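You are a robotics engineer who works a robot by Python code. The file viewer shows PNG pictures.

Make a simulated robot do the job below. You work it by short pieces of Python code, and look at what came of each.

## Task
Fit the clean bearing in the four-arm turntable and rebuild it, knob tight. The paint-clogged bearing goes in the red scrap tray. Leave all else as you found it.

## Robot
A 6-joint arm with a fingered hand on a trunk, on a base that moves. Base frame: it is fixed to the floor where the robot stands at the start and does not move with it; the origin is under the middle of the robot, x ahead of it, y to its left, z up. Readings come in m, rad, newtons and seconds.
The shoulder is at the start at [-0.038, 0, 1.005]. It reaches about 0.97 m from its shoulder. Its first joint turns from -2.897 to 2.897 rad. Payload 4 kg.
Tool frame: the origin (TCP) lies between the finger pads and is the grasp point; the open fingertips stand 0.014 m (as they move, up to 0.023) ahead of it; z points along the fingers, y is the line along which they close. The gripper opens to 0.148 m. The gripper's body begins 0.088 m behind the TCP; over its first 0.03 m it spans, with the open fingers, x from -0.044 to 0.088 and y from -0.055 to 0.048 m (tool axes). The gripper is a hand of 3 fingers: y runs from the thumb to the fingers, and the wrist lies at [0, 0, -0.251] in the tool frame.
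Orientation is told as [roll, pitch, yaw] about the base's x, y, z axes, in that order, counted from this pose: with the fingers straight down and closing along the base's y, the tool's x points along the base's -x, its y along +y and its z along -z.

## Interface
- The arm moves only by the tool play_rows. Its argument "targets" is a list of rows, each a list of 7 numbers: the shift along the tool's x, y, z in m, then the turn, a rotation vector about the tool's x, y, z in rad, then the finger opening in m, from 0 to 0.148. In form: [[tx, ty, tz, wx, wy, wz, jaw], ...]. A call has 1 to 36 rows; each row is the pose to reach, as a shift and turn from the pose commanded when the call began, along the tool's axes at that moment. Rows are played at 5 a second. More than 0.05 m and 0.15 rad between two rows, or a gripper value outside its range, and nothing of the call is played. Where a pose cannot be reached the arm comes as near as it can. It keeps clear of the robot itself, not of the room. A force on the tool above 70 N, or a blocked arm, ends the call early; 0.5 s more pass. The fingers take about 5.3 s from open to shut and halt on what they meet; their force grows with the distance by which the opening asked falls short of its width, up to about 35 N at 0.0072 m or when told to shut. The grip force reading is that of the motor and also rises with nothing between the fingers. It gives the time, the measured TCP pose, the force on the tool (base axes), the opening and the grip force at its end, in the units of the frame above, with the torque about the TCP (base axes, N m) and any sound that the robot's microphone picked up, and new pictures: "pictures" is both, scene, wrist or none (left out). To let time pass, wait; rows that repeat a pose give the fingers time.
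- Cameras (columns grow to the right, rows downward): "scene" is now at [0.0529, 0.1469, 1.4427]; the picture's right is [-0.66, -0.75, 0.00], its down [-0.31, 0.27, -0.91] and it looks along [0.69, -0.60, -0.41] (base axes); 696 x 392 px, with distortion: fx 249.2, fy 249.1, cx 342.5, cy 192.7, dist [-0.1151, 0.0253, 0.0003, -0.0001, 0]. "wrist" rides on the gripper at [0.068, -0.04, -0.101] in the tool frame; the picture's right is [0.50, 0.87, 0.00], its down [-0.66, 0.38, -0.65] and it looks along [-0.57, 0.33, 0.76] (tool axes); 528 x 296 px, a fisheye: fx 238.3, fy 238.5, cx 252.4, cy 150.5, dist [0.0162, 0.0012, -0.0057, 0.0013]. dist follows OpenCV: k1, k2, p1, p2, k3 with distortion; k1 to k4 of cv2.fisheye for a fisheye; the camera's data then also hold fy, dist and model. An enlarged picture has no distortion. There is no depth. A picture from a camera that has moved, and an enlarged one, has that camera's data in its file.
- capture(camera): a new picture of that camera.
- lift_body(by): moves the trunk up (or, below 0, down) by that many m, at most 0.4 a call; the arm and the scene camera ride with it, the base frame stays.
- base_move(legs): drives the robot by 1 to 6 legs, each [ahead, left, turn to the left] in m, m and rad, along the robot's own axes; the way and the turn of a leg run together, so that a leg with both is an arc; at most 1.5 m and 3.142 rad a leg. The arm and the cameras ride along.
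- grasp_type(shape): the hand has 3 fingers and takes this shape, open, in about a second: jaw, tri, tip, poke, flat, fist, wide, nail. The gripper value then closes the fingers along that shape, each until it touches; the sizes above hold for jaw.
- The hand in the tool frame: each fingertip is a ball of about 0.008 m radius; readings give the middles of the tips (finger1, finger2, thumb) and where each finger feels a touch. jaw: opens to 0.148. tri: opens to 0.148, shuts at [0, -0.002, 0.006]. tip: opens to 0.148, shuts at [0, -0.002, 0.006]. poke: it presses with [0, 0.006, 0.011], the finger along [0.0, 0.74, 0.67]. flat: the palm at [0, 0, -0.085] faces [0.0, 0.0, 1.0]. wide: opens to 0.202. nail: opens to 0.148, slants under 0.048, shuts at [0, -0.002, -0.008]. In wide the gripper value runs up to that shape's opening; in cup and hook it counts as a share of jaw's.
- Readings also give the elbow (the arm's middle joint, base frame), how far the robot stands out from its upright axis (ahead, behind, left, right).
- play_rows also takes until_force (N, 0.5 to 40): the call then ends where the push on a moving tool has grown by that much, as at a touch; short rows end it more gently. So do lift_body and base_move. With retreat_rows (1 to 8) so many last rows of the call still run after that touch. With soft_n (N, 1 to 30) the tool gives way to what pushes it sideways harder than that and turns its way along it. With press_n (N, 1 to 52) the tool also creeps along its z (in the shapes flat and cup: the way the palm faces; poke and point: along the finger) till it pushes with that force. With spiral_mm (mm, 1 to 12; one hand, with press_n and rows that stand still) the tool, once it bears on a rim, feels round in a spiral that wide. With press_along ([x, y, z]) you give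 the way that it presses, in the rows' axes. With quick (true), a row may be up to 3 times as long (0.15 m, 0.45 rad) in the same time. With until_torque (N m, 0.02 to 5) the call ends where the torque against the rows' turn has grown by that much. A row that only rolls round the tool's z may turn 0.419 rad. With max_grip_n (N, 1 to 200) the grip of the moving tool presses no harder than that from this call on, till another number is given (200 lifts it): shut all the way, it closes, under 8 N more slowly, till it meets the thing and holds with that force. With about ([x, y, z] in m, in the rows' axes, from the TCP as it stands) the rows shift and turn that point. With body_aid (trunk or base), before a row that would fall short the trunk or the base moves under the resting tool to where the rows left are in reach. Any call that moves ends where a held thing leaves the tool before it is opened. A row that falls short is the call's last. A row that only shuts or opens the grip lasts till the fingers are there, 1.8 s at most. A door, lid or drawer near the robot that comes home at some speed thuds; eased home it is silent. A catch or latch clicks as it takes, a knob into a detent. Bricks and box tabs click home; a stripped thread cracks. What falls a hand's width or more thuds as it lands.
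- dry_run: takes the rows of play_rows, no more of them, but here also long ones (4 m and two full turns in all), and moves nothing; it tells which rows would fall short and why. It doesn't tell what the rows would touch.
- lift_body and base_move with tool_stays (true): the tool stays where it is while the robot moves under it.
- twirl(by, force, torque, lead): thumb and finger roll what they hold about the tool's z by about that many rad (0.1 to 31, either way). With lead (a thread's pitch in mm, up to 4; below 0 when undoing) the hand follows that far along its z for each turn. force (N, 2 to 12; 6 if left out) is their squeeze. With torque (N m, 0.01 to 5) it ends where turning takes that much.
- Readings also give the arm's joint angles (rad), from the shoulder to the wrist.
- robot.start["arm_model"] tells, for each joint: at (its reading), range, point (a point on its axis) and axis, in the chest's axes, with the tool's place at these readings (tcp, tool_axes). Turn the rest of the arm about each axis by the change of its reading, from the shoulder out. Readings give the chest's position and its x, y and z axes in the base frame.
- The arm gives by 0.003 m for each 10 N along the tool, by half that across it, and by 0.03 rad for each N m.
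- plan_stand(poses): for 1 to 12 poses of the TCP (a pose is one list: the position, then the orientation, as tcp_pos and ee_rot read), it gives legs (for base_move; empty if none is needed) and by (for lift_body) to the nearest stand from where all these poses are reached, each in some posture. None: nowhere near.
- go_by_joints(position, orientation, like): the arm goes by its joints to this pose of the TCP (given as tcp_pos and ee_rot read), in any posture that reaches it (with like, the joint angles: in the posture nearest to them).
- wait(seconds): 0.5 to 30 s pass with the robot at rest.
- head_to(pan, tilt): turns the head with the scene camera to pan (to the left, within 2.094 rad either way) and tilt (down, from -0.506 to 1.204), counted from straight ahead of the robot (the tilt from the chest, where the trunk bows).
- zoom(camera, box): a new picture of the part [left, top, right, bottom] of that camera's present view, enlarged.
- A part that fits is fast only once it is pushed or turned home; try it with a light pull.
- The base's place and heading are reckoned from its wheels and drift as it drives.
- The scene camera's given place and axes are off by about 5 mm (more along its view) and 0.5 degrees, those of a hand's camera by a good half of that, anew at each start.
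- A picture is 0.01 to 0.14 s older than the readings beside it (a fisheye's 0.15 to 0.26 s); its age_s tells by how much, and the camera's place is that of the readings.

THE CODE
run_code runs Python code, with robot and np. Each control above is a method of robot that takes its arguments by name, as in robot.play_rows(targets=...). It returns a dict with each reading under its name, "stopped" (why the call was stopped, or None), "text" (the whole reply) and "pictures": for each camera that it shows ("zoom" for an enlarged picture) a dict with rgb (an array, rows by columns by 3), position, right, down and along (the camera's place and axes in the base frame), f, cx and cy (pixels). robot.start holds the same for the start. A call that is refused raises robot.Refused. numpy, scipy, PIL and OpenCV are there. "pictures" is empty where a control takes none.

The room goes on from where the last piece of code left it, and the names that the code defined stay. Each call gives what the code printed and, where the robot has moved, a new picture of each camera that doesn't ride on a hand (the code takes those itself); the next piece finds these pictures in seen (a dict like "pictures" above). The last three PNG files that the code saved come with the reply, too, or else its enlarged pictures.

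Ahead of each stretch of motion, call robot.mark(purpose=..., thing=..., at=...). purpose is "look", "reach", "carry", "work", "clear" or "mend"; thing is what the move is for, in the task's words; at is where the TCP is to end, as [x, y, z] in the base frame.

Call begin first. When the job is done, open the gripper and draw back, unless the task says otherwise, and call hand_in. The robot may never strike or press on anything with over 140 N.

Request:
begin()

```text
The code runs in /workdir/runs/start0.
time_s: 0.0
tcp_pos: [0.1758, -0.3848, 1.0411]
ee_rot: [0.0, 0.001, 0.001]
contact_force: [-0.1, -0.3, -0.6]
ft_torque: [0.01, -0.01, -0.03]
width: 0.1481
gripper_force: 0.0
shape: jaw
fingertips: [[0.0706, 0.0415, 0.0067], [-0.0716, 0.041, 0.006], [0.0005, -0.0823, 0.0062]]
joint angles: [1.189, 0.084, 0.0, 1.731, 0.19, 1.258, -2.812]
elbow: [0.0578, -0.0661, 1.3627]
trunk travel left (down, up): [-0.154, 0.162]
robot x, y, heading: [-0.0037, 0.0006, -0.003]
stands out: [0.26, 0.315, 0.37, 0.475]
chest position: [-0.0662, -0.0, 1.0125]
chest axes: [[0.9809, 0.0, -0.1945], [0.0, 1.0, 0.0], [0.1945, 0.0, 0.9809]]
head pan, tilt: [-0.721, 0.421]
at 0 s; pictures: scene
```

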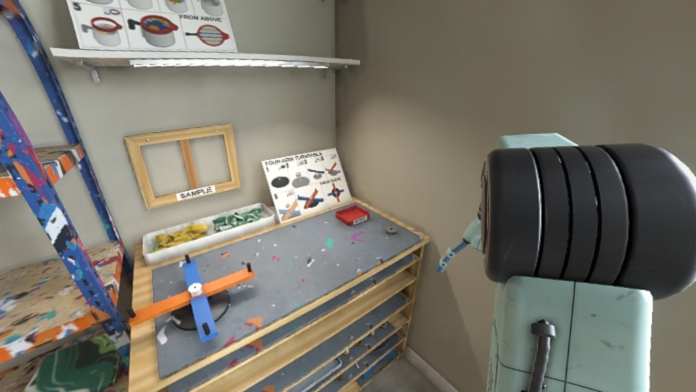

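```python
print(robot.start.keys())
print(robot.start['arm_model'])
from PIL import Image
def save(p,name): Image.fromarray(np.asarray(p['rgb']).astype('uint8')).save(name)
z=robot.zoom(camera='scene',box=[250,140,370,230]);save(z['pictures']['zoom'],'a.png')
print({k:v for k,v in z['pictures']['zoom'].items() if k!='rgb'}, z['pictures']['zoom']['rgb'].shape)
z=robot.zoom(camera='scene',box=[115,245,275,355]);save(z['pictures']['zoom'],'b.png')
z=robot.zoom(camera='scene',box=[320,190,436,260]);save(z['pictures']['zoom'],'c.png')
```

```text
dict_keys(['stopped', 'text', 'time_s', 'tcp_pos', 'ee_rot', 'contact_force', 'ft_torque', 'width', 'gripper_force', 'shape', 'fingertips', 'joint angles', 'elbow', 'trunk travel left (down, up)', 'robot x, y, heading', 'stands out', 'chest position', 'chest axes', 'head pan, tilt', 'pictures', 'arm_model'])
{'at': [1.18892, 0.08343, 0.0, 1.73119, 0.19094, 1.25856, -2.81242], 'range': [[-2.86234, 2.86234], [-1.46608, 2.05949], [0.0, 0.0], [0.03491, 2.56563], [-2.86234, 2.86234], [-2.00713, 2.00713], [-3.00197, 3.00197]], 'point': [[0.03, 0.0, -0.1675], [0.03, 0.0, 0.0], [0.0335, -0.0087, 0.1119], [0.0557, -0.0641, 0.3699], [0.0992, -0.1722, 0.3801], [0.1841, -0.3839, 0.3234], [0.1978, -0.3839, 0.2548]], 'axis': [[0.0, 0.0, -1.0], [0.928, 0.3726, 0.0], [0.0, 0.0, 0.0], [0.928, 0.3726, 0.0], [0.3616, -0.9006, -0.2413], [0.9282, 0.3233, 0.1842], [0.1947, -0.0001, -0.9809]], 'slides': [False, False, False, False, False, False, False], 'tcp': [0.233, -0.3839, 0.0775], 'tool_axes': [[-0.9809, -0.0001, -0.1947], [-0.0001, 1.0, -0.0001], [0.1947, -0.0001, -0.9809]]}
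{'position': array([0.0529, 0.1469, 1.4427]), 'right': array([-0.6595, -0.7517,  0.    ]), 'down': array([-0.3074,  0.2697, -0.9126]), 'along': array([ 0.686 , -0.6018, -0.4089]), 'f': 1056.9, 'cx': 489.7, 'cy': 228.4, 'age_s': 0.042} (390, 696, 3)
at 0 s; pictures: a.png, b.png, c.png
```

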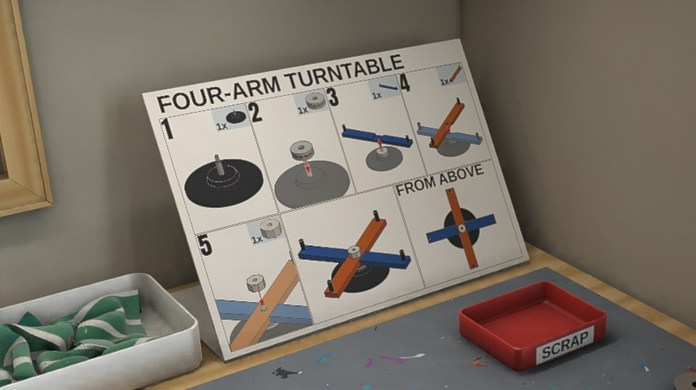

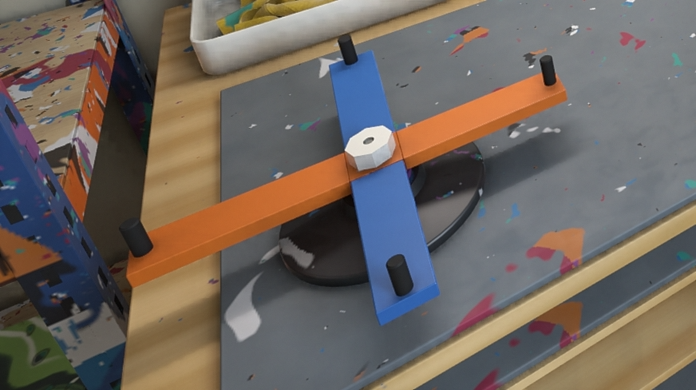

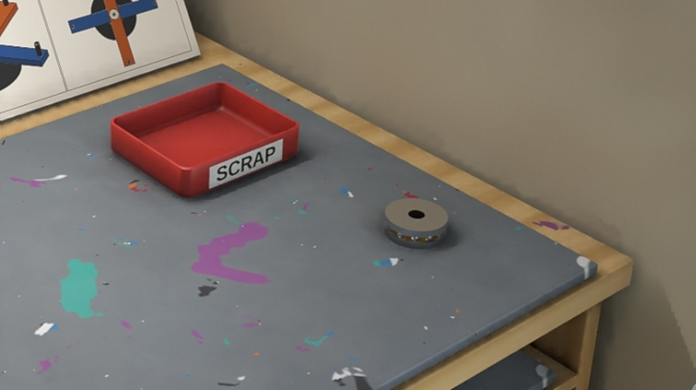

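```python
def zoom(box,name,cam='scene'):
    z=robot.zoom(camera=cam,box=box)['pictures']['zoom'];save(z,name);return z
z1=zoom([262,155,322,200],'a.png')
z2=zoom([298,148,348,200],'b.png')
z3=zoom([270,185,330,225],'c.png')
```

```text
at 0 s; pictures: a.png, b.png, c.png
```

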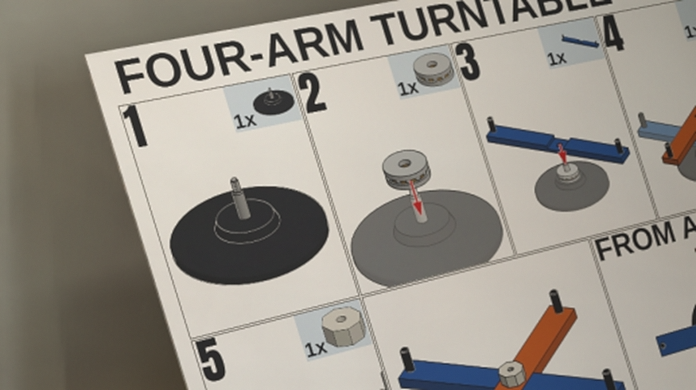

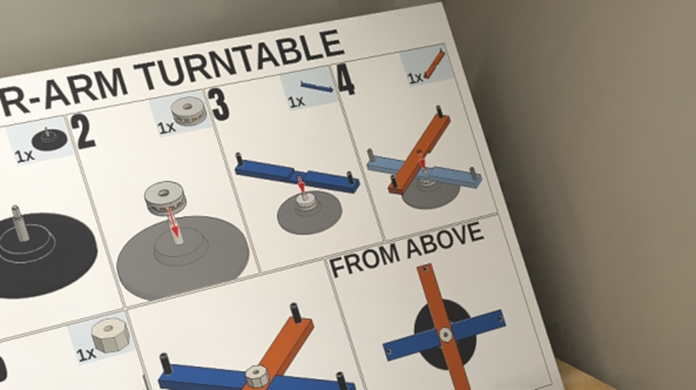

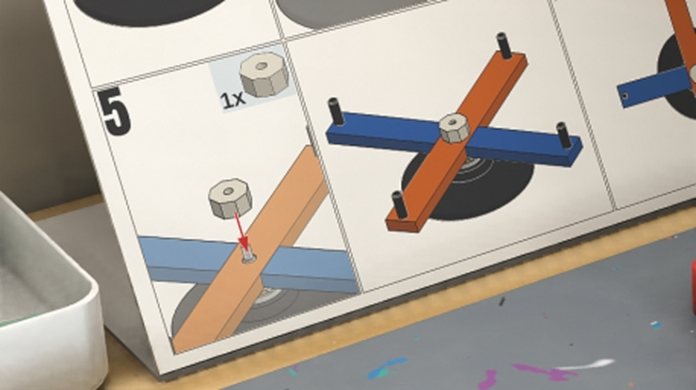

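```python
z4=zoom([165,265,235,335],'a.png')
w=robot.capture(camera='wrist');save(w['pictures']['wrist'],'b.png')
print({k:v for k,v in w['pictures']['wrist'].items() if k!='rgb'})
s0=robot.start['pictures']['scene']
print({k:v for k,v in s0.items() if k!='rgb'})
Image.fromarray(s0['rgb']).resize((1392,784),Image.LANCZOS).save('c.png')
```

```text
{'position': array([ 0.106 , -0.4238,  1.1426]), 'right': array([-0.4996,  0.8663, -0.002 ]), 'down': array([0.6546, 0.3791, 0.6541]), 'along': array([ 0.5674,  0.3254, -0.7564]), 'f': 238.3, 'cx': 252.4, 'cy': 150.5, 'fy': 238.5, 'dist': array([ 0.0162,  0.0012, -0.0057,  0.0013]), 'model': 'fisheye', 'age_s': 0.194}
{'position': array([0.0529, 0.1469, 1.4427]), 'right': array([-0.6595, -0.7517,  0.    ]), 'down': array([-0.3074,  0.2697, -0.9126]), 'along': array([ 0.686 , -0.6018, -0.4089]), 'f': 249.2, 'cx': 342.5, 'cy': 192.7, 'fy': 249.1, 'dist': array([-1.151e-01,  2.530e-02,  3.000e-04, -1.000e-04,  0.000e+00]), 'model': 'radial', 'age_s': 0.042}
at 0 s; pictures: a.png, b.png, c.png
```

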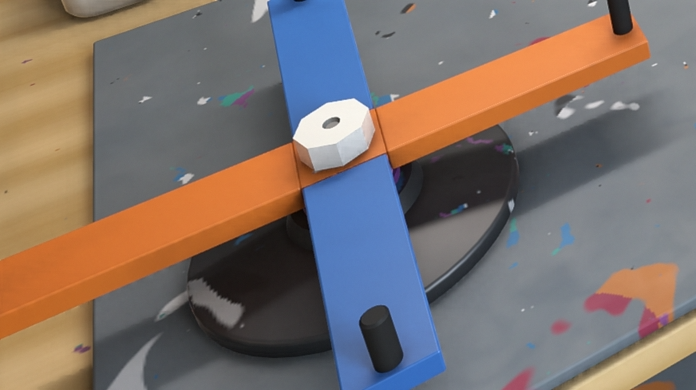

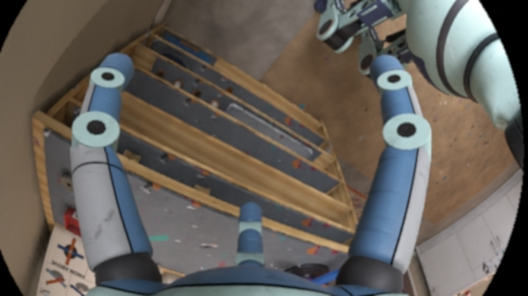

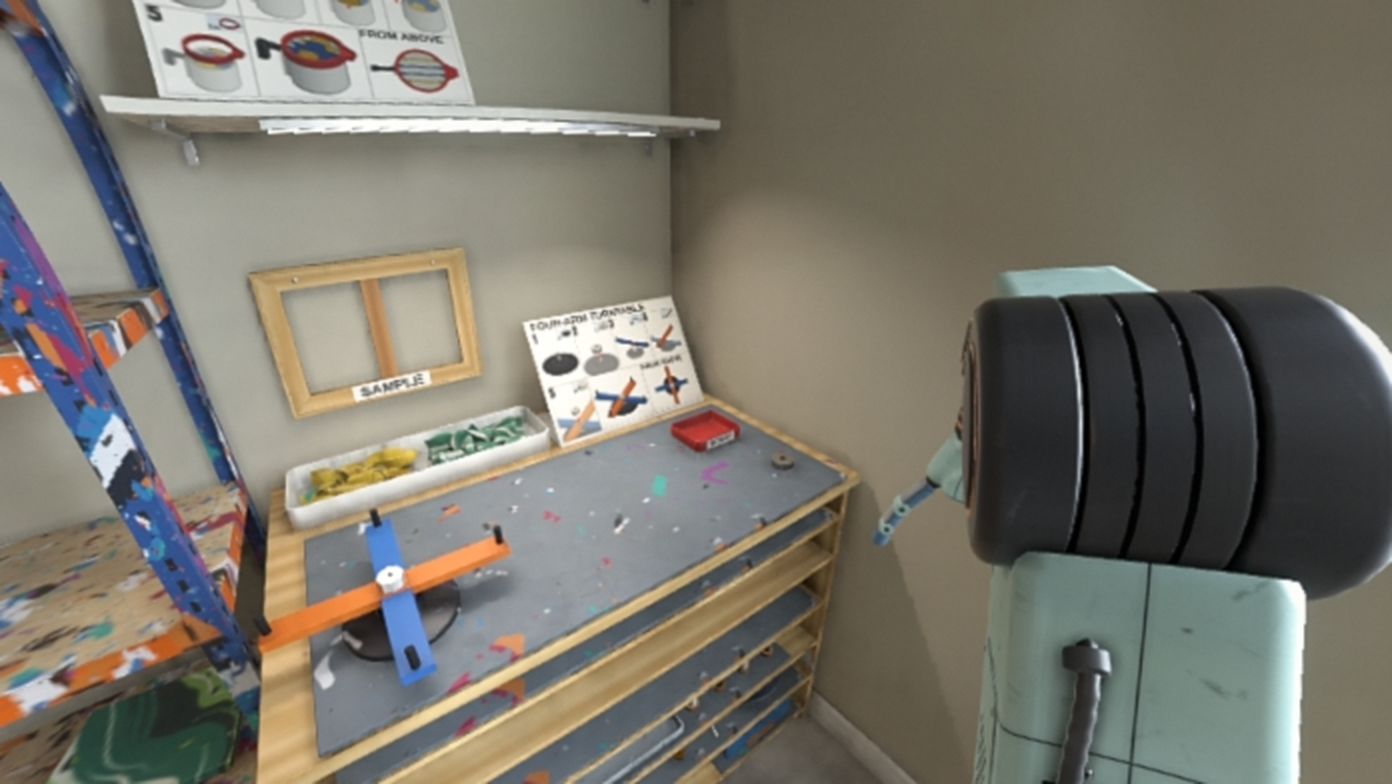

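```python
import cv2
from scipy.spatial.transform import Rotation as R
np.set_printoptions(precision=4,suppress=True)
def ray(p,u,v):
    f=p['f'];fy=p.get('fy',f)
    K=np.array([[f,0,p['cx']],[0,fy,p['cy']],[0,0,1.]])
    pt=np.array([[[u,v]]],float)
    m=p.get('model')
    if m=='fisheye': x,y=cv2.fisheye.undistortPoints(pt,K,np.array(p['dist'],float))[0,0]
    elif m=='radial': x,y=cv2.undistortPointsIter(pt,K,np.array(p['dist'],float),None,None,(3,100,1e-9))[0,0]
    else: x,y=(u-p['cx'])/f,(v-p['cy'])/fy
    d=np.array(p['along'])+x*np.array(p['right'])+y*np.array(p['down'])
    return np.array(p['position'],float),d/np.linalg.norm(d)
def onz(p,u,v,z):
    o,d=ray(p,u,v);return o+d*(z-o[2])/d[2]
def proj(p,P):
    P=np.atleast_2d(np.array(P,float))-p['position']
    c=np.stack([P@p['right'],P@p['down'],P@p['along']],1)
    f=p['f'];fy=p.get('fy',f)
    K=np.array([[f,0,p['cx']],[0,fy,p['cy']],[0,0,1.]]);m=p.get('model')
    if m=='fisheye': r=cv2.fisheye.projectPoints(c[None],np.zeros(3),np.zeros(3),K,np.array(p['dist'],float))[0][0]
    elif m=='radial': r=cv2.projectPoints(c,np.zeros(3),np.zeros(3),K,np.array(p['dist'],float))[0][:,0]
    else: r=np.stack([c[:,0]/c[:,2]*f+p['cx'],c[:,1]/c[:,2]*fy+p['cy']],1)
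    return r.squeeze()
def tri(rays):
    A=np.zeros((3,3));b=np.zeros(3)
    for o,d in rays:
        M=np.eye(3)-np.outer(d,d);A+=M;b+=M@o
    P=np.linalg.solve(A,b)
    return P,[np.linalg.norm(np.cross(P-o,d)) for o,d in rays]
w0=w['pictures']['wrist']
zw=zoom([20,100,130,240],'a.png','wrist')
zw2=zoom([260,235,370,296],'b.png','wrist')
zs=zoom([320,190,436,260],'c.png')
print(tri([ray(s0,429.5,237.5),ray(w0,35,113)]))
```

```text
(array([ 0.4727, -0.7232,  0.832 ]), [np.float64(0.0006261806936200365), np.float64(0.000626180693620179)])
at 0 s; pictures: a.png, b.png, c.png
```

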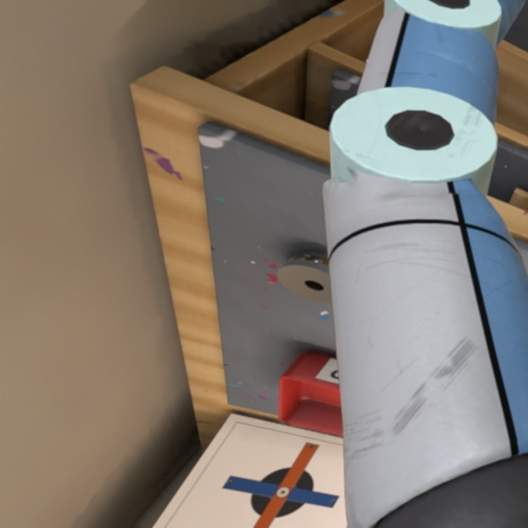

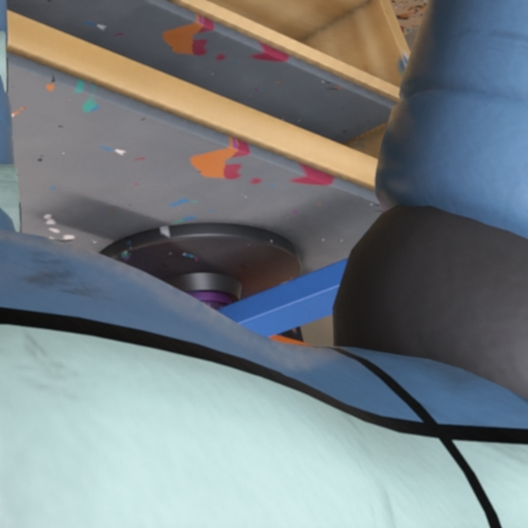

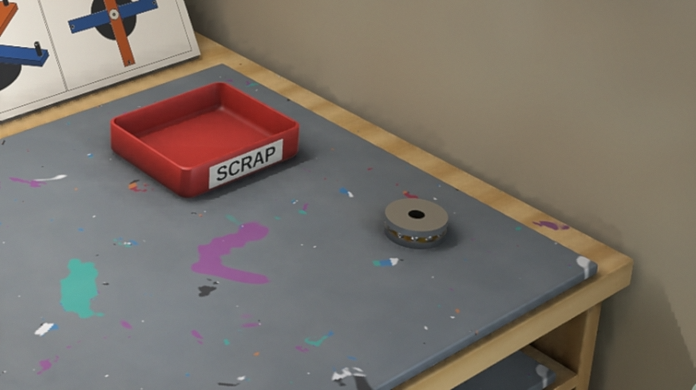

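```python
print('bearing top',tri([ray(zs,416.5,214),ray(zw,313.5,285.5)]))
print('purple',tri([ray(zs,551,225),ray(zw,164,163)]))
print('blue spot',tri([ray(zs,346,192),ray(zw,324,315)]))
print('corner',tri([ray(zs,632,259),ray(zw,131,85)]))
print('mat corner',tri([ray(zs,222,64),ray(zw,228,404)]))
zt=zoom([115,245,275,355],'a.png')
zm=zoom([200,280,300,360],'b.png')
zf=zoom([120,190,300,290],'c.png')
```

```text
bearing top (array([ 0.5954, -0.608 ,  0.8711]), [np.float64(0.0048691127725611445), np.float64(0.004869112772561114)])
purple (array([ 0.5387, -0.7123,  0.8437]), [np.float64(0.0046480298162996985), np.float64(0.004648029816299301)])
blue spot (array([ 0.6719, -0.614 ,  0.8535]), [np.float64(0.004981293620315431), np.float64(0.004981293620315717)])
corner (array([ 0.4695, -0.7175,  0.8439]), [np.float64(0.004451712104488537), np.float64(0.0044517121044884336)])
mat corner (array([ 0.9186, -0.7112,  0.8509]), [np.float64(0.006900186926316765), np.float64(0.006900186926316669)])
at 0 s; pictures: a.png, b.png, c.png
```

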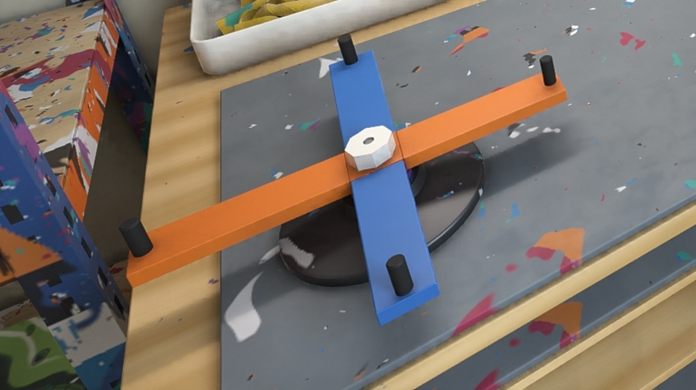

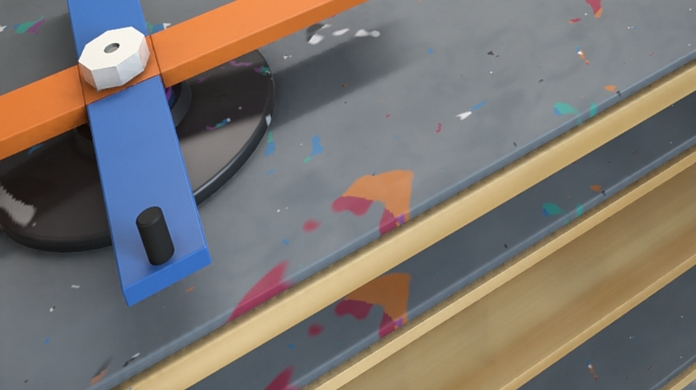

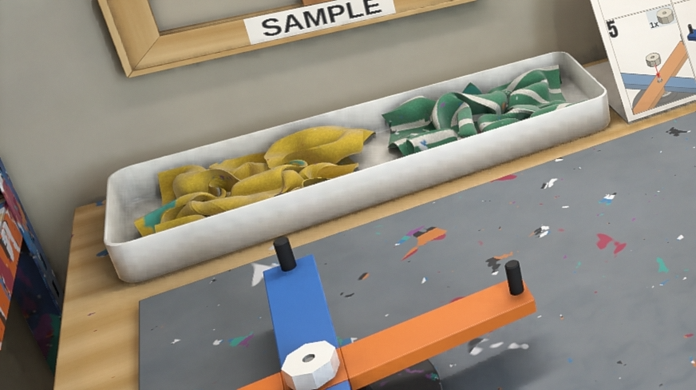

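```python
for n,a,b in [('white',(464,115),(121,152)),('pink',(310,226),(256,181)),('teal',(564,109),(89,106)),('blue',(317,146),(180,202)),('orange',(612,89),(50,87))]:
    print(n,tri([ray(zm,*a),ray(zw2,*b)]))
Z=0.85
print('mat corners',onz(zt,221,91,Z),onz(zs,222,64,Z),onz(zs,597,262,Z),onz(s0,159,378,Z))
print('tray',[onz(zs,*q,Z+0.025) for q in [(110,121),(221,82),(300,122),(186,171)]])
print('bearing',onz(zs,416.5,214,Z+.018),onz(zs,385,214,Z+.018),onz(zs,448,216,Z+.018))
print('base rim',[onz(zt,*q,Z+.008) for q in [(278,245),(340,279),(484,175),(472,143),(440,240)]])
for zz in (0.9,0.91,0.92,0.93):
    print(zz,'knob',onz(zt,368.5,141,zz+.018),'orange',[onz(zt,*q,zz) for q in [(131,276),(128,250),(553,72),(566,91)]],'blue',[onz(zt,*q,zz) for q in [(330,64),(372,51),(438,286),(378,315)]])
print('white tray',onz(zf,122,283,Z),onz(zf,608,125,Z))
```

```text
white (array([ 0.5698, -0.0372,  0.8581]), [np.float64(0.0042667026220580715), np.float64(0.0042667026220582945)])
pink (array([0.5575, 0.0706, 0.8579]), [np.float64(0.004542416998879871), np.float64(0.004542416998879716)])
teal (array([ 0.5296, -0.0911,  0.858 ]), [np.float64(0.004521298757573611), np.float64(0.004521298757573704)])
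blue (array([0.6119, 0.0466, 0.8576]), [np.float64(0.004498446043002845), np.float64(0.0044984460430027694)])
orange (array([ 0.522 , -0.1252,  0.8583]), [np.float64(0.0046134719126016644), np.float64(0.004613471912601404)])
mat corners [0.9875 0.2385 0.85  ] [ 0.9103 -0.7007  0.85  ] [ 0.4767 -0.6779  0.85  ] [0.5462 0.2711 0.85  ]
tray [array([ 0.8576, -0.513 ,  0.875 ]), array([ 0.8476, -0.6381,  0.875 ]), array([ 0.7469, -0.6364,  0.875 ]), array([ 0.7514, -0.5053,  0.875 ])]
bearing [ 0.593  -0.6046  0.868 ] [ 0.6092 -0.586   0.868 ] [ 0.575  -0.6208  0.868 ]
base rim [array([0.7073, 0.2171, 0.858 ]), array([0.6355, 0.1828, 0.858 ]), array([0.6659, 0.0569, 0.858 ]), array([0.715 , 0.0527, 0.858 ]), array([0.6192, 0.1094, 0.858 ])]
0.9 knob [0.7118 0.1326 0.918 ] orange [array([0.7036, 0.3018, 0.9   ]), array([0.7345, 0.3035, 0.9   ]), array([ 0.7117, -0.0364,  0.9   ]), array([ 0.6753, -0.0352,  0.9   ])] blue [array([0.882 , 0.1389, 0.9   ]), array([0.8759, 0.1001, 0.9   ]), array([0.5375, 0.1248, 0.9   ]), array([0.5427, 0.1648, 0.9   ])]
0.91 knob [0.6992 0.1329 0.928 ] orange [array([0.6916, 0.299 , 0.91  ]), array([0.722 , 0.3006, 0.91  ]), array([ 0.6996, -0.0331,  0.91  ]), array([ 0.6639, -0.0318,  0.91  ])] blue [array([0.8668, 0.139 , 0.91  ]), array([0.8607, 0.1009, 0.91  ]), array([0.5286, 0.1252, 0.91  ]), array([0.5337, 0.1644, 0.91  ])]
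0.92 knob [0.6867 0.1332 0.938 ] orange [array([0.6796, 0.2961, 0.92  ]), array([0.7094, 0.2977, 0.92  ]), array([ 0.6874, -0.0297,  0.92  ]), array([ 0.6524, -0.0285,  0.92  ])] blue [array([0.8515, 0.1392, 0.92  ]), array([0.8456, 0.1018, 0.92  ]), array([0.5196, 0.1256, 0.92  ]), array([0.5246, 0.1641, 0.92  ])]
0.93 knob [0.6741 0.1334 0.948 ] orange [array([0.6676, 0.2933, 0.93  ]), array([0.6969, 0.2948, 0.93  ]), array([ 0.6753, -0.0263,  0.93  ]), array([ 0.6409, -0.0251,  0.93  ])] blue [array([0.8362, 0.1393, 0.93  ]), array([0.8304, 0.1026, 0.93  ]), array([0.5107, 0.126 , 0.93  ]), array([0.5156, 0.1638, 0.93  ])]
white tray [1.0303 0.2493 0.85  ] [ 0.9849 -0.2593  0.85  ]
at 0 s; pictures: none, as the robot has not moved
```

```python
P=[[0.69,0.133,0.93,0,0,-1.0],[0.69,0.133,1.0,0,0,-1.0],[0.69,0.133,0.885,0,0,-1.0],[0.63,-0.16,0.865,0,0,0],[0.595,-0.605,0.865,0,0,-1.5]]
for extra in ([],[[0.79,-0.565,0.87,0,0,-1.5],[0.79,-0.565,0.93,0,0,-1.5]]):
    r=robot.plan_stand(poses=P+extra);print(r['text'])
print(robot.start['text'])
zr=zoom([300,0,528,140],'a.png','wrist')
```

```text
legs: [[0.225, -0.15, 0.0]]
by: 0.1
legs: [[0.225, -0.225, 0.0], [0.0, 0.0, 0.262]]
by: 0.1
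time_s: 0.0
tcp_pos: [0.1758, -0.3848, 1.0411]
ee_rot: [0.0, 0.001, 0.001]
contact_force: [-0.1, -0.3, -0.6]
ft_torque: [0.01, -0.01, -0.03]
width: 0.1481
gripper_force: 0.0
shape: jaw
fingertips: [[0.0706, 0.0415, 0.0067], [-0.0716, 0.041, 0.006], [0.0005, -0.0823, 0.0062]]
joint angles: [1.189, 0.084, 0.0, 1.731, 0.19, 1.258, -2.812]
elbow: [0.0578, -0.0661, 1.3627]
trunk travel left (down, up): [-0.154, 0.162]
robot x, y, heading: [-0.0037, 0.0006, -0.003]
stands out: [0.26, 0.315, 0.37, 0.475]
chest position: [-0.0662, -0.0, 1.0125]
chest axes: [[0.9809, 0.0, -0.1945], [0.0, 1.0, 0.0], [0.1945, 0.0, 0.9809]]
head pan, tilt: [-0.721, 0.421]
at 0 s; pictures: scene, a.png
```

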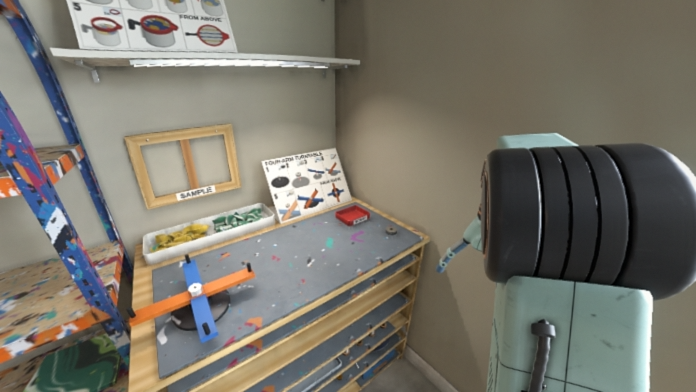

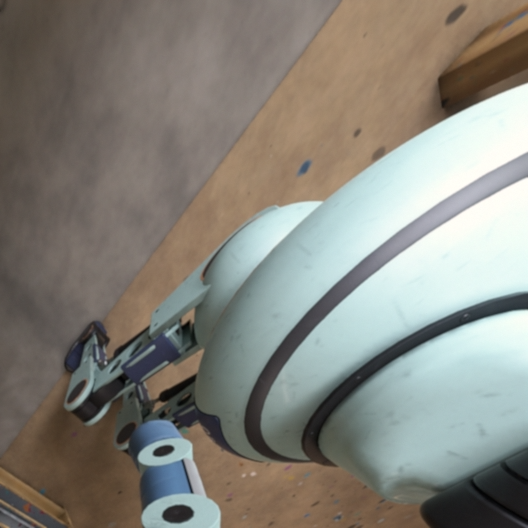

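```python
for n,q in [('foot',(85,345)),('knee R',(68,403)),('knee L',(117,445)),('hip',(215,260)),('belly',(196,380))]:
    print(n,[onz(zr,*q,zz)[:2] for zz in (0.05,0.25,0.35,0.45,0.6,0.8)])
print('front edge',[onz(s0,*q,0.848) for q in [(429,237),(300,311),(170,386)]], onz(zm,696,80,0.85),onz(zm,160,389,0.85))
print('wall/floor',onz(s0,405,362,0),onz(s0,438,391,0),onz(w0,155,22,0))
print('shelf post rays',[[onz(s0,*q,zz) for zz in (0.8,1.0,1.3)] for q in [(125,335),(10,105),(128,255)]])
am=robot.start['arm_model']
def fk(q,cp,ca):
    T=np.eye(4);pts=[]
    for i in range(7):
        pts.append((T@np.r_[am['point'][i],1])[:3])
        a=np.array(am['axis'][i],float)
        if np.linalg.norm(a)<.5: continue
        Rm=R.from_rotvec(a/np.linalg.norm(a)*(q[i]-am['at'][i])).as_matrix();p=np.array(am['point'][i])
        M=np.eye(4);M[:3,:3]=Rm;M[:3,3]=p-Rm@p;T=T@M
    C=np.array(ca).T
    return np.array(cp)+C@(T@np.r_[am['tcp'],1])[:3], C@T[:3,:3]@np.array(am['tool_axes']).T,[np.array(cp)+C@p for p in pts]
R0=np.diag([-1.,1,-1])
def Rof(rpy): return R.from_euler('xyz',rpy).as_matrix()@R0
from scipy.optimize import least_squares
def ik(p,rpy,cp,ca,q0):
    idx=[0,1,3,4,5,6];Rt=Rof(rpy)
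    def f(x):
        q=np.zeros(7);q[idx]=x;pp,RR,_=fk(q,cp,ca)
        return np.r_[pp-p,0.3*R.from_matrix(RR@Rt.T).as_rotvec()]
    lo=np.array(am['range'])[idx,0];hi=np.array(am['range'])[idx,1]
    s=least_squares(f,np.clip(np.array(q0)[idx],lo+1e-3,hi-1e-3),bounds=(lo,hi));q=np.zeros(7);q[idx]=s.x
    return q,np.linalg.norm(s.fun)
st=robot.start
print(fk(st['joint angles'],st['chest position'],st['chest axes'])[:2])
for dx,dy,dz in [(0.2,-0.24,0.1),(0.2,-0.24,0.0),(0.23,-0.24,0.1)]:
    cp=np.array(st['chest position'])+[dx,dy,dz]
    print(dx,dy,dz)
    for p in P+[[0.80,-0.57,0.87,0,0,-1.5],[0.80,-0.57,0.93,0,0,-1.5]]:
        print('  ',p,*ik(p[:3],p[3:],cp,st['chest axes'],[0,.8,0,1,0,1.2,0]))
```

```text
foot [array([-0.0059, -0.1079]), array([ 0.0145, -0.1657]), array([ 0.0248, -0.1946]), array([ 0.035 , -0.2235]), array([ 0.0504, -0.2669]), array([ 0.0709, -0.3247])]
knee R [array([ 0.1605, -0.0366]), array([ 0.1505, -0.1075]), array([ 0.1455, -0.1429]), array([ 0.1406, -0.1783]), array([ 0.1331, -0.2315]), array([ 0.1231, -0.3024])]
knee L [array([0.1795, 0.2585]), array([0.166 , 0.1336]), array([0.1593, 0.0712]), array([0.1526, 0.0087]), array([ 0.1425, -0.085 ]), array([ 0.129 , -0.2098])]
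hip [array([-0.3422,  0.0802]), array([-0.2601, -0.0121]), array([-0.2191, -0.0582]), array([-0.1781, -0.1043]), array([-0.1166, -0.1735]), array([-0.0345, -0.2658])]
belly [array([-0.1352,  0.3221]), array([-0.0911,  0.1856]), array([-0.069 ,  0.1173]), array([-0.0469,  0.049 ]), array([-0.0138, -0.0534]), array([ 0.0304, -0.1899])]
front edge [array([ 0.4646, -0.7011,  0.848 ]), array([ 0.506 , -0.0881,  0.848 ]), array([0.5128, 0.2541, 0.848 ])] [ 0.4901 -0.1756  0.85  ] [0.517  0.1648 0.85  ]
wall/floor [ 0.4424 -0.6738  0.    ] [ 0.2238 -0.6715  0.    ] [ 0.4898 -0.7469  0.    ]
shelf post rays [[array([0.7869, 0.346 , 0.8   ]), array([0.5585, 0.284 , 1.    ]), array([0.2159, 0.1911, 1.3   ])], [array([30.0259,  7.4009,  0.8   ]), array([20.6987,  5.1435,  1.    ]), array([6.7079, 1.7575, 1.3   ])], [array([1.2469, 0.3232, 0.8   ]), array([0.8754, 0.2683, 1.    ]), array([0.318, 0.186, 1.3  ])]]
(array([ 0.1772, -0.3842,  1.043 ]), array([[-1.    ,  0.0002, -0.0006],
       [ 0.0002,  1.    , -0.0006],
       [ 0.0006, -0.0006, -1.    ]]))
0.2 -0.24 0.1
   [0.69, 0.133, 0.93, 0, 0, -1.0] [-0.6387  0.7586  0.      1.1261 -0.1303  1.1026  0.1178] 1.7474062130023107e-13
   [0.69, 0.133, 1.0, 0, 0, -1.0] [-0.6519  0.6901  0.      1.0502 -0.1248  1.2474  0.1117] 7.898289833305949e-11
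   [0.69, 0.133, 0.885, 0, 0, -1.0] [-0.6305  0.8168  0.      1.1483 -0.1348  1.0218  0.1212] 3.567063844483442e-14
   [0.63, -0.16, 0.865, 0, 0, 0] [-0.1736  0.4447  0.      1.9281 -0.0616  0.5769 -1.3489] 5.585641117377633e-09
   [0.595, -0.605, 0.865, 0, 0, -1.5] [ 0.7134  0.661   0.      1.5614  0.1822  0.7788 -0.9051] 3.438590588772545e-13
   [0.8, -0.57, 0.87, 0, 0, -1.5] [ 0.4879  1.1455  0.      0.4839  0.0938  1.3399 -0.5723] 2.6068009703378945e-12
   [0.8, -0.57, 0.93, 0, 0, -1.5] [ 0.4957  1.1054  0.      0.3947  0.0931  1.4694 -0.568 ] 6.485422577499581e-11
0.2 -0.24 0.0
   [0.69, 0.133, 0.93, 0, 0, -1.0] [-0.6577  0.6705  0.      1.0001 -0.1232  1.3173  0.1086] 4.953381407115373e-09
   [0.69, 0.133, 1.0, 0, 0, -1.0] [-0.6716  0.656   0.      0.8268 -0.1216  1.5055  0.0994] 8.822997904224037e-13
   [0.69, 0.133, 0.885, 0, 0, -1.0] [-0.6491  0.7022  0.      1.0711 -0.1258  1.2143  0.1131] 1.4743404716725466e-11
   [0.63, -0.16, 0.865, 0, 0, 0] [-0.1811  0.2583  0.      1.8826 -0.0485  0.8087 -1.3596] 1.1217694420717884e-11
   [0.595, -0.605, 0.865, 0, 0, -1.5] [ 0.7368  0.5097  0.      1.5149  0.1583  0.9771 -0.8871] 1.0324770213817527e-13
   [0.8, -0.57, 0.87, 0, 0, -1.5] [ 0.5012  1.1389  0.      0.2109  0.0937  1.616  -0.5593] 0.0016573648264797377
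   [0.8, -0.57, 0.93, 0, 0, -1.5] [ 0.5096  1.0573  0.      0.2109  0.0961  1.6787 -0.5597] 0.01082195748386608
0.23 -0.24 0.1
   [0.69, 0.133, 0.93, 0, 0, -1.0] [-0.6679  0.6907  0.      1.267  -0.1406  1.034   0.1599] 2.900448631673644e-14
   [0.69, 0.133, 1.0, 0, 0, -1.0] [-0.6821  0.6147  0.      1.1986 -0.1331  1.1789  0.153 ] 2.307787953881245e-13
   [0.69, 0.133, 0.885, 0, 0, -1.0] [-0.659   0.7525  0.      1.2872 -0.1468  0.9516  0.1644] 1.3288584137558138e-08
   [0.63, -0.16, 0.865, 0, 0, 0] [-0.1853  0.3961  0.      2.0338 -0.0721  0.5203 -1.3264] 2.3743976755450398e-14
   [0.595, -0.605, 0.865, 0, 0, -1.5] [ 0.7493  0.6197  0.      1.6584  0.2001  0.7294 -0.9606] 9.249478079456363e-12
   [0.8, -0.57, 0.87, 0, 0, -1.5] [ 0.5082  0.9858  0.      0.8196  0.1031  1.1668 -0.6115] 1.3624499616329125e-08
   [0.8, -0.57, 0.93, 0, 0, -1.5] [ 0.5167  0.917   0.      0.7833  0.1007  1.2721 -0.609 ] 4.0574500085341555e-12
at 0 s; pictures: none, as the robot has not moved
```

```python
robot.mark(purpose='reach',thing='knob of the four-arm turntable',at=[0.69,0.133,0.93])
r=robot.lift_body(by=0.1);print(r['text'])
zr2=zoom([300,0,528,140],'a.png','wrist')
```

```text
time_s: 1.8
tcp_pos: [0.1755, -0.3843, 1.1415]
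ee_rot: [0.0, 0.001, 0.001]
contact_force: [-0.1, -0.3, -0.3]
ft_torque: [-0.02, -0.02, 0.03]
width: 0.1481
gripper_force: 0.1
shape: jaw
fingertips: [[0.0706, 0.0415, 0.0067], [-0.0716, 0.041, 0.006], [0.0005, -0.0823, 0.0062]]
joint angles: [1.175, 0.093, 0.0, 1.738, 0.147, 1.255, -2.787]
elbow: [0.0499, -0.0646, 1.4635]
trunk travel left (down, up): [-0.254, 0.062]
robot x, y, heading: [-0.0037, 0.0006, -0.003]
stands out: [0.26, 0.291, 0.37, 0.475]
chest position: [-0.0614, 0.0003, 1.1083]
chest axes: [[0.9886, 0.0, -0.1503], [0.0, 1.0, 0.0], [0.1503, 0.0, 0.9886]]
head pan, tilt: [-0.721, 0.421]
at 2 s; pictures: scene, a.png
```

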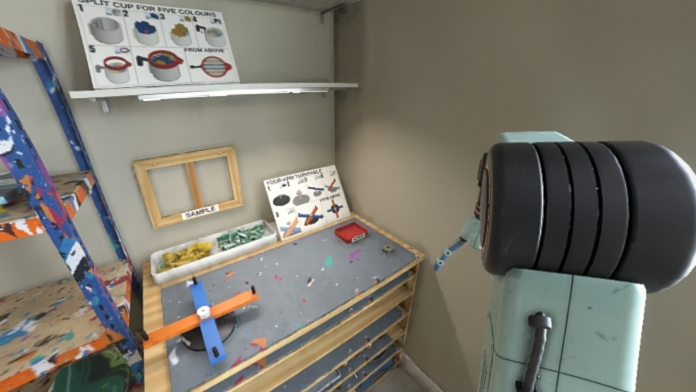

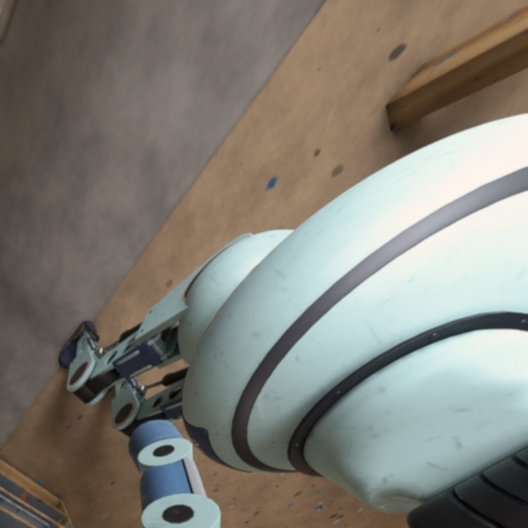

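```python
s1=seen['scene']
th=0.4
V=np.array([[np.sin(th),-(1-np.cos(th))],[1-np.cos(th),np.sin(th)]])/th
al=np.linalg.solve(V,[0.235,-0.23]);print(al)
r=robot.base_move(legs=[[float(al[0]),float(al[1]),th]]);print(r['text'])
r=robot.head_to(pan=-0.12,tilt=0.78);print(r['text'])
s2=r['pictures']['scene'];print({k:v for k,v in s2.items() if k!='rgb'})
w1=robot.capture(camera='wrist')['pictures']['wrist'];save(w1,'a.png')
```

```text
[ 0.1859 -0.2739]
time_s: 4.8
tcp_pos: [0.5433, -0.5131, 1.1421]
ee_rot: [0.001, 0.001, 0.387]
contact_force: [-0.4, 0.0, 0.1]
ft_torque: [-0.01, -0.02, -0.01]
width: 0.1481
gripper_force: 0.0
shape: jaw
fingertips: [[0.0706, 0.0415, 0.0067], [-0.0716, 0.041, 0.006], [0.0005, -0.0823, 0.0062]]
joint angles: [1.175, 0.093, 0.0, 1.738, 0.147, 1.257, -2.787]
elbow: [0.312, -0.2649, 1.4639]
trunk travel left (down, up): [-0.254, 0.063]
robot x, y, heading: [0.2329, -0.2241, 0.384]
stands out: [0.26, 0.291, 0.37, 0.474]
chest position: [0.1795, -0.2463, 1.1074]
chest axes: [[0.9154, 0.3733, -0.1507], [-0.3776, 0.926, -0.0003], [0.1395, 0.0572, 0.9886]]
head pan, tilt: [-0.721, 0.421]
time_s: 6.2
tcp_pos: [0.544, -0.5135, 1.1424]
ee_rot: [0.001, 0.001, 0.387]
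contact_force: [0.0, 0.1, 0.3]
ft_torque: [-0.01, -0.03, 0.0]
width: 0.1481
gripper_force: 0.1
shape: jaw
fingertips: [[0.0706, 0.0415, 0.0067], [-0.0716, 0.041, 0.006], [0.0005, -0.0823, 0.0062]]
joint angles: [1.175, 0.093, 0.0, 1.738, 0.147, 1.257, -2.787]
elbow: [0.312, -0.2649, 1.4639]
trunk travel left (down, up): [-0.254, 0.063]
robot x, y, heading: [0.2332, -0.2243, 0.384]
stands out: [0.26, 0.291, 0.344, 0.475]
chest position: [0.1806, -0.2462, 1.1067]
chest axes: [[0.9153, 0.3735, -0.1511], [-0.3778, 0.9259, 0.0], [0.1399, 0.0571, 0.9885]]
head pan, tilt: [-0.119, 0.78]
{'position': array([ 0.2125, -0.0171,  1.5083]), 'right': array([ 0.2652, -0.9642,  0.    ]), 'down': array([-0.6776, -0.1864, -0.7114]), 'along': array([ 0.6859,  0.1887, -0.7028]), 'f': 249.2, 'cx': 342.5, 'cy': 192.7, 'fy': 249.1, 'dist': array([-0.1151,  0.0253,  0.0003, -0.0001,  0.    ]), 'model': 'radial', 'age_s': 0.028}
at 6 s; pictures: scene, a.png
```

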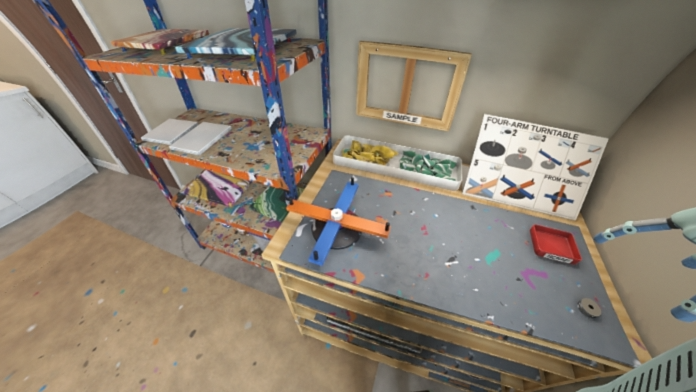

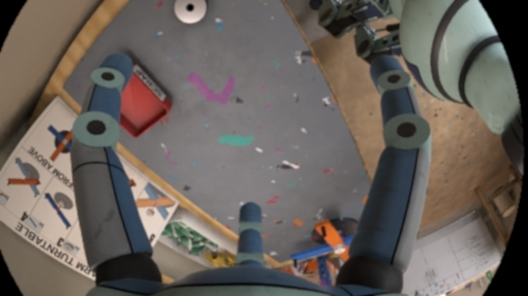

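```python
A1=zoom([258,172,428,268],'a.png')
A2=zoom([285,190,401,255],'b.png')
A3=zoom([470,215,666,325],'c.png')
for a in (A1,A2,A3): print({k:v for k,v in a.items() if k!='rgb'},a['rgb'].shape)
```

```text
{'position': array([ 0.2125, -0.0171,  1.5083]), 'right': array([ 0.2652, -0.9642,  0.    ]), 'down': array([-0.6776, -0.1864, -0.7114]), 'along': array([ 0.6859,  0.1887, -0.7028]), 'f': 988.6, 'cx': 345.8, 'cy': 83.3, 'age_s': 0.028} (390, 696, 3)
{'position': array([ 0.2125, -0.0171,  1.5083]), 'right': array([ 0.2652, -0.9642,  0.    ]), 'down': array([-0.6776, -0.1864, -0.7114]), 'along': array([ 0.6859,  0.1887, -0.7028]), 'f': 1473.0, 'cx': 344.8, 'cy': 16.1, 'age_s': 0.028} (390, 696, 3)
{'position': array([ 0.2125, -0.0171,  1.5083]), 'right': array([ 0.2652, -0.9642,  0.    ]), 'down': array([-0.6776, -0.1864, -0.7114]), 'along': array([ 0.6859,  0.1887, -0.7028]), 'f': 720.3, 'cx': -380.5, 'cy': -57.7, 'age_s': 0.028} (390, 696, 3)
at 6 s; pictures: a.png, b.png, c.png
```

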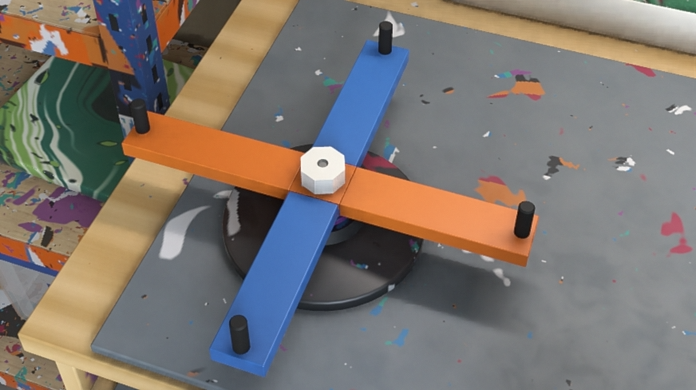

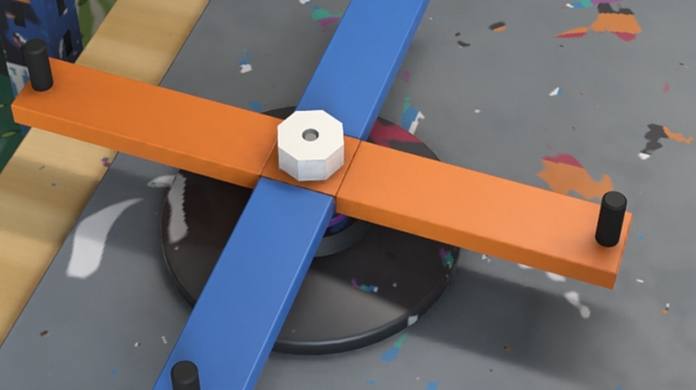

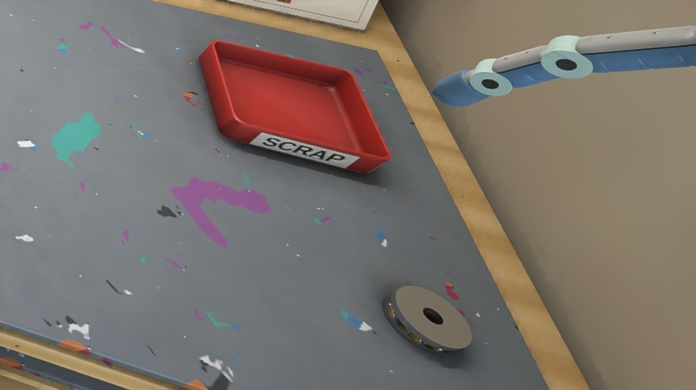

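```python
B1=zoom([110,0,270,160],'a.png','wrist')
B2=zoom([285,208,373,296],'b.png','wrist')
B3=zoom([210,80,370,240],'c.png','wrist')
for a in (B1,B2,B3): print({k:v for k,v in a.items() if k!='rgb'},a['rgb'].shape)
```

```text
{'position': array([ 0.4939, -0.5766,  1.2431]), 'right': array([-0.7899,  0.6133, -0.0004]), 'down': array([0.4636, 0.5976, 0.6542]), 'along': array([ 0.4014,  0.5165, -0.7563]), 'f': 594.7, 'cx': 475.9, 'cy': 501.0, 'age_s': 0.18} (528, 528, 3)
{'position': array([ 0.4939, -0.5766,  1.2431]), 'right': array([-0.7899,  0.6133, -0.0004]), 'down': array([0.4636, 0.5976, 0.6542]), 'along': array([ 0.4014,  0.5165, -0.7563]), 'f': 1011.1, 'cx': -130.0, 'cy': -250.0, 'age_s': 0.18} (528, 528, 3)
{'position': array([ 0.4939, -0.5766,  1.2431]), 'right': array([-0.7899,  0.6133, -0.0004]), 'down': array([0.4636, 0.5976, 0.6542]), 'along': array([ 0.4014,  0.5165, -0.7563]), 'f': 695.0, 'cx': 133.4, 'cy': 229.7, 'age_s': 0.18} (528, 528, 3)
at 6 s; pictures: a.png, b.png, c.png
```

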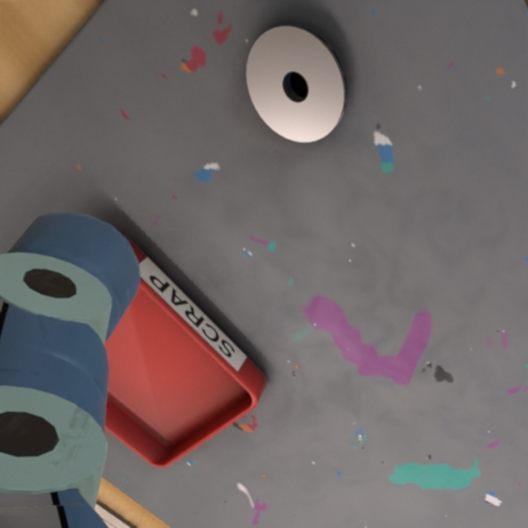

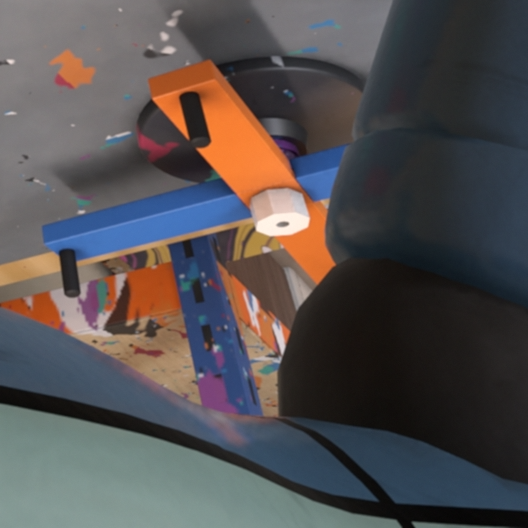

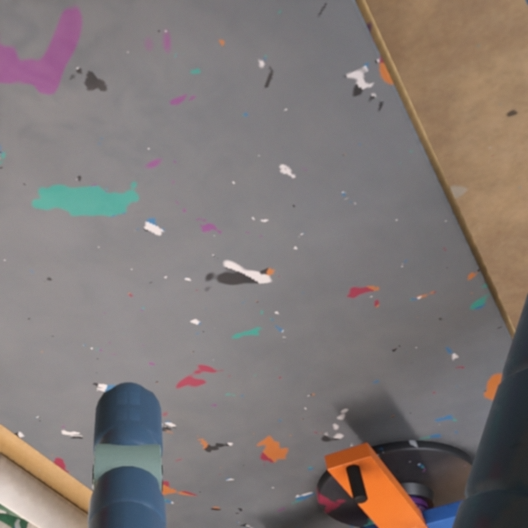

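```python
for n,a,b in [('knob top',(A2,310.5,134.5),(B2,283,224)),('orange peg top',(A2,614,201),(B2,200,142)),('blue peg top',(A1,385.5,26),(B2,72,293)),
 ('orange corner far',(A2,632,214),(B2,152,97)),('orange corner near',(A2,617,275),(B2,216,77)),('orange corner near low',(A2,613,288),(B2,211,60)),
 ('blue corner',(A1,409,49),(B2,47,244)),('mat white',(A2,571,297),(B2,173,21)),('mat',(A2,660,132),(B3,213,447)),
 ('bearing',(A3,433,316),(B1,295,86)),('mat dark',(A3,167,211),(B1,443,375)),('mat white2',(A3,25,144),(B1,493,499)),('mat teal',(A3,318,221),(B1,272,246)),('mat white3',(A3,24,238),(B3,287,171))]:
    P_,e=tri([ray(*a),ray(*b)]);print(n,P_,round(e[0],4))
# fingertip check in the scene camera
def tips(r):
    return np.array(r['tcp_pos'])+np.array(r['fingertips'])@Rof(r['ee_rot']).T
print(tips(r),proj(A3,tips(r)))
print(proj(w1,tips(r)))
print(proj(B1,tips(r)),proj(B3,tips(r)))
def up(p,box,k,name):
    im=Image.fromarray(p['rgb']).crop(box);im=im.resize((im.width*k,im.height*k),Image.BICUBIC);im.save(name)
up(A2,(250,95,390,265),6,'a.png')
up(B2,(220,90,350,250),6,'b.png')
```

```text
knob top [0.6904 0.1319 0.9354] 0.0051
orange peg top [ 0.6786 -0.0245  0.9472] 0.0048
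blue peg top [0.8478 0.1207 0.9448] 0.0057
orange corner far [ 0.697  -0.0349  0.9172] 0.0045
orange corner near [ 0.6569 -0.0326  0.918 ] 0.0043
orange corner near low [ 0.6571 -0.032   0.9065] 0.0042
blue corner [0.8524 0.0999 0.9172] 0.0046
mat white [ 0.68   -0.0126  0.8595] 0.0043
mat [ 0.805  -0.0446  0.8612] 0.0034
bearing [ 0.5878 -0.6036  0.8774] 0.0021
mat dark [ 0.6386 -0.4264  0.8628] 0.0026
mat white2 [ 0.6807 -0.3095  0.8598] 0.0034
mat teal [ 0.6657 -0.5588  0.8613] 0.0024
mat white3 [ 0.5785 -0.2959  0.8616] 0.0037
[[ 0.4629 -0.5017  1.1358]
 [ 0.5948 -0.4485  1.1364]
 [ 0.5746 -0.5899  1.1361]] [[743.106  333.0906]
 [462.1765  82.2863]
 [781.6155 168.4924]]
[[387.2047  74.2809]
 [251.0152 216.9258]
 [114.607   72.7128]]
[[865.8369 280.7129]
 [472.3565 670.8296]
 [ 74.4229 274.5472]] [[ 589.1023  -27.7399]
 [ 129.2589  428.1724]
 [-335.7888  -34.9455]]
at 6 s; pictures: a.png, b.png
```

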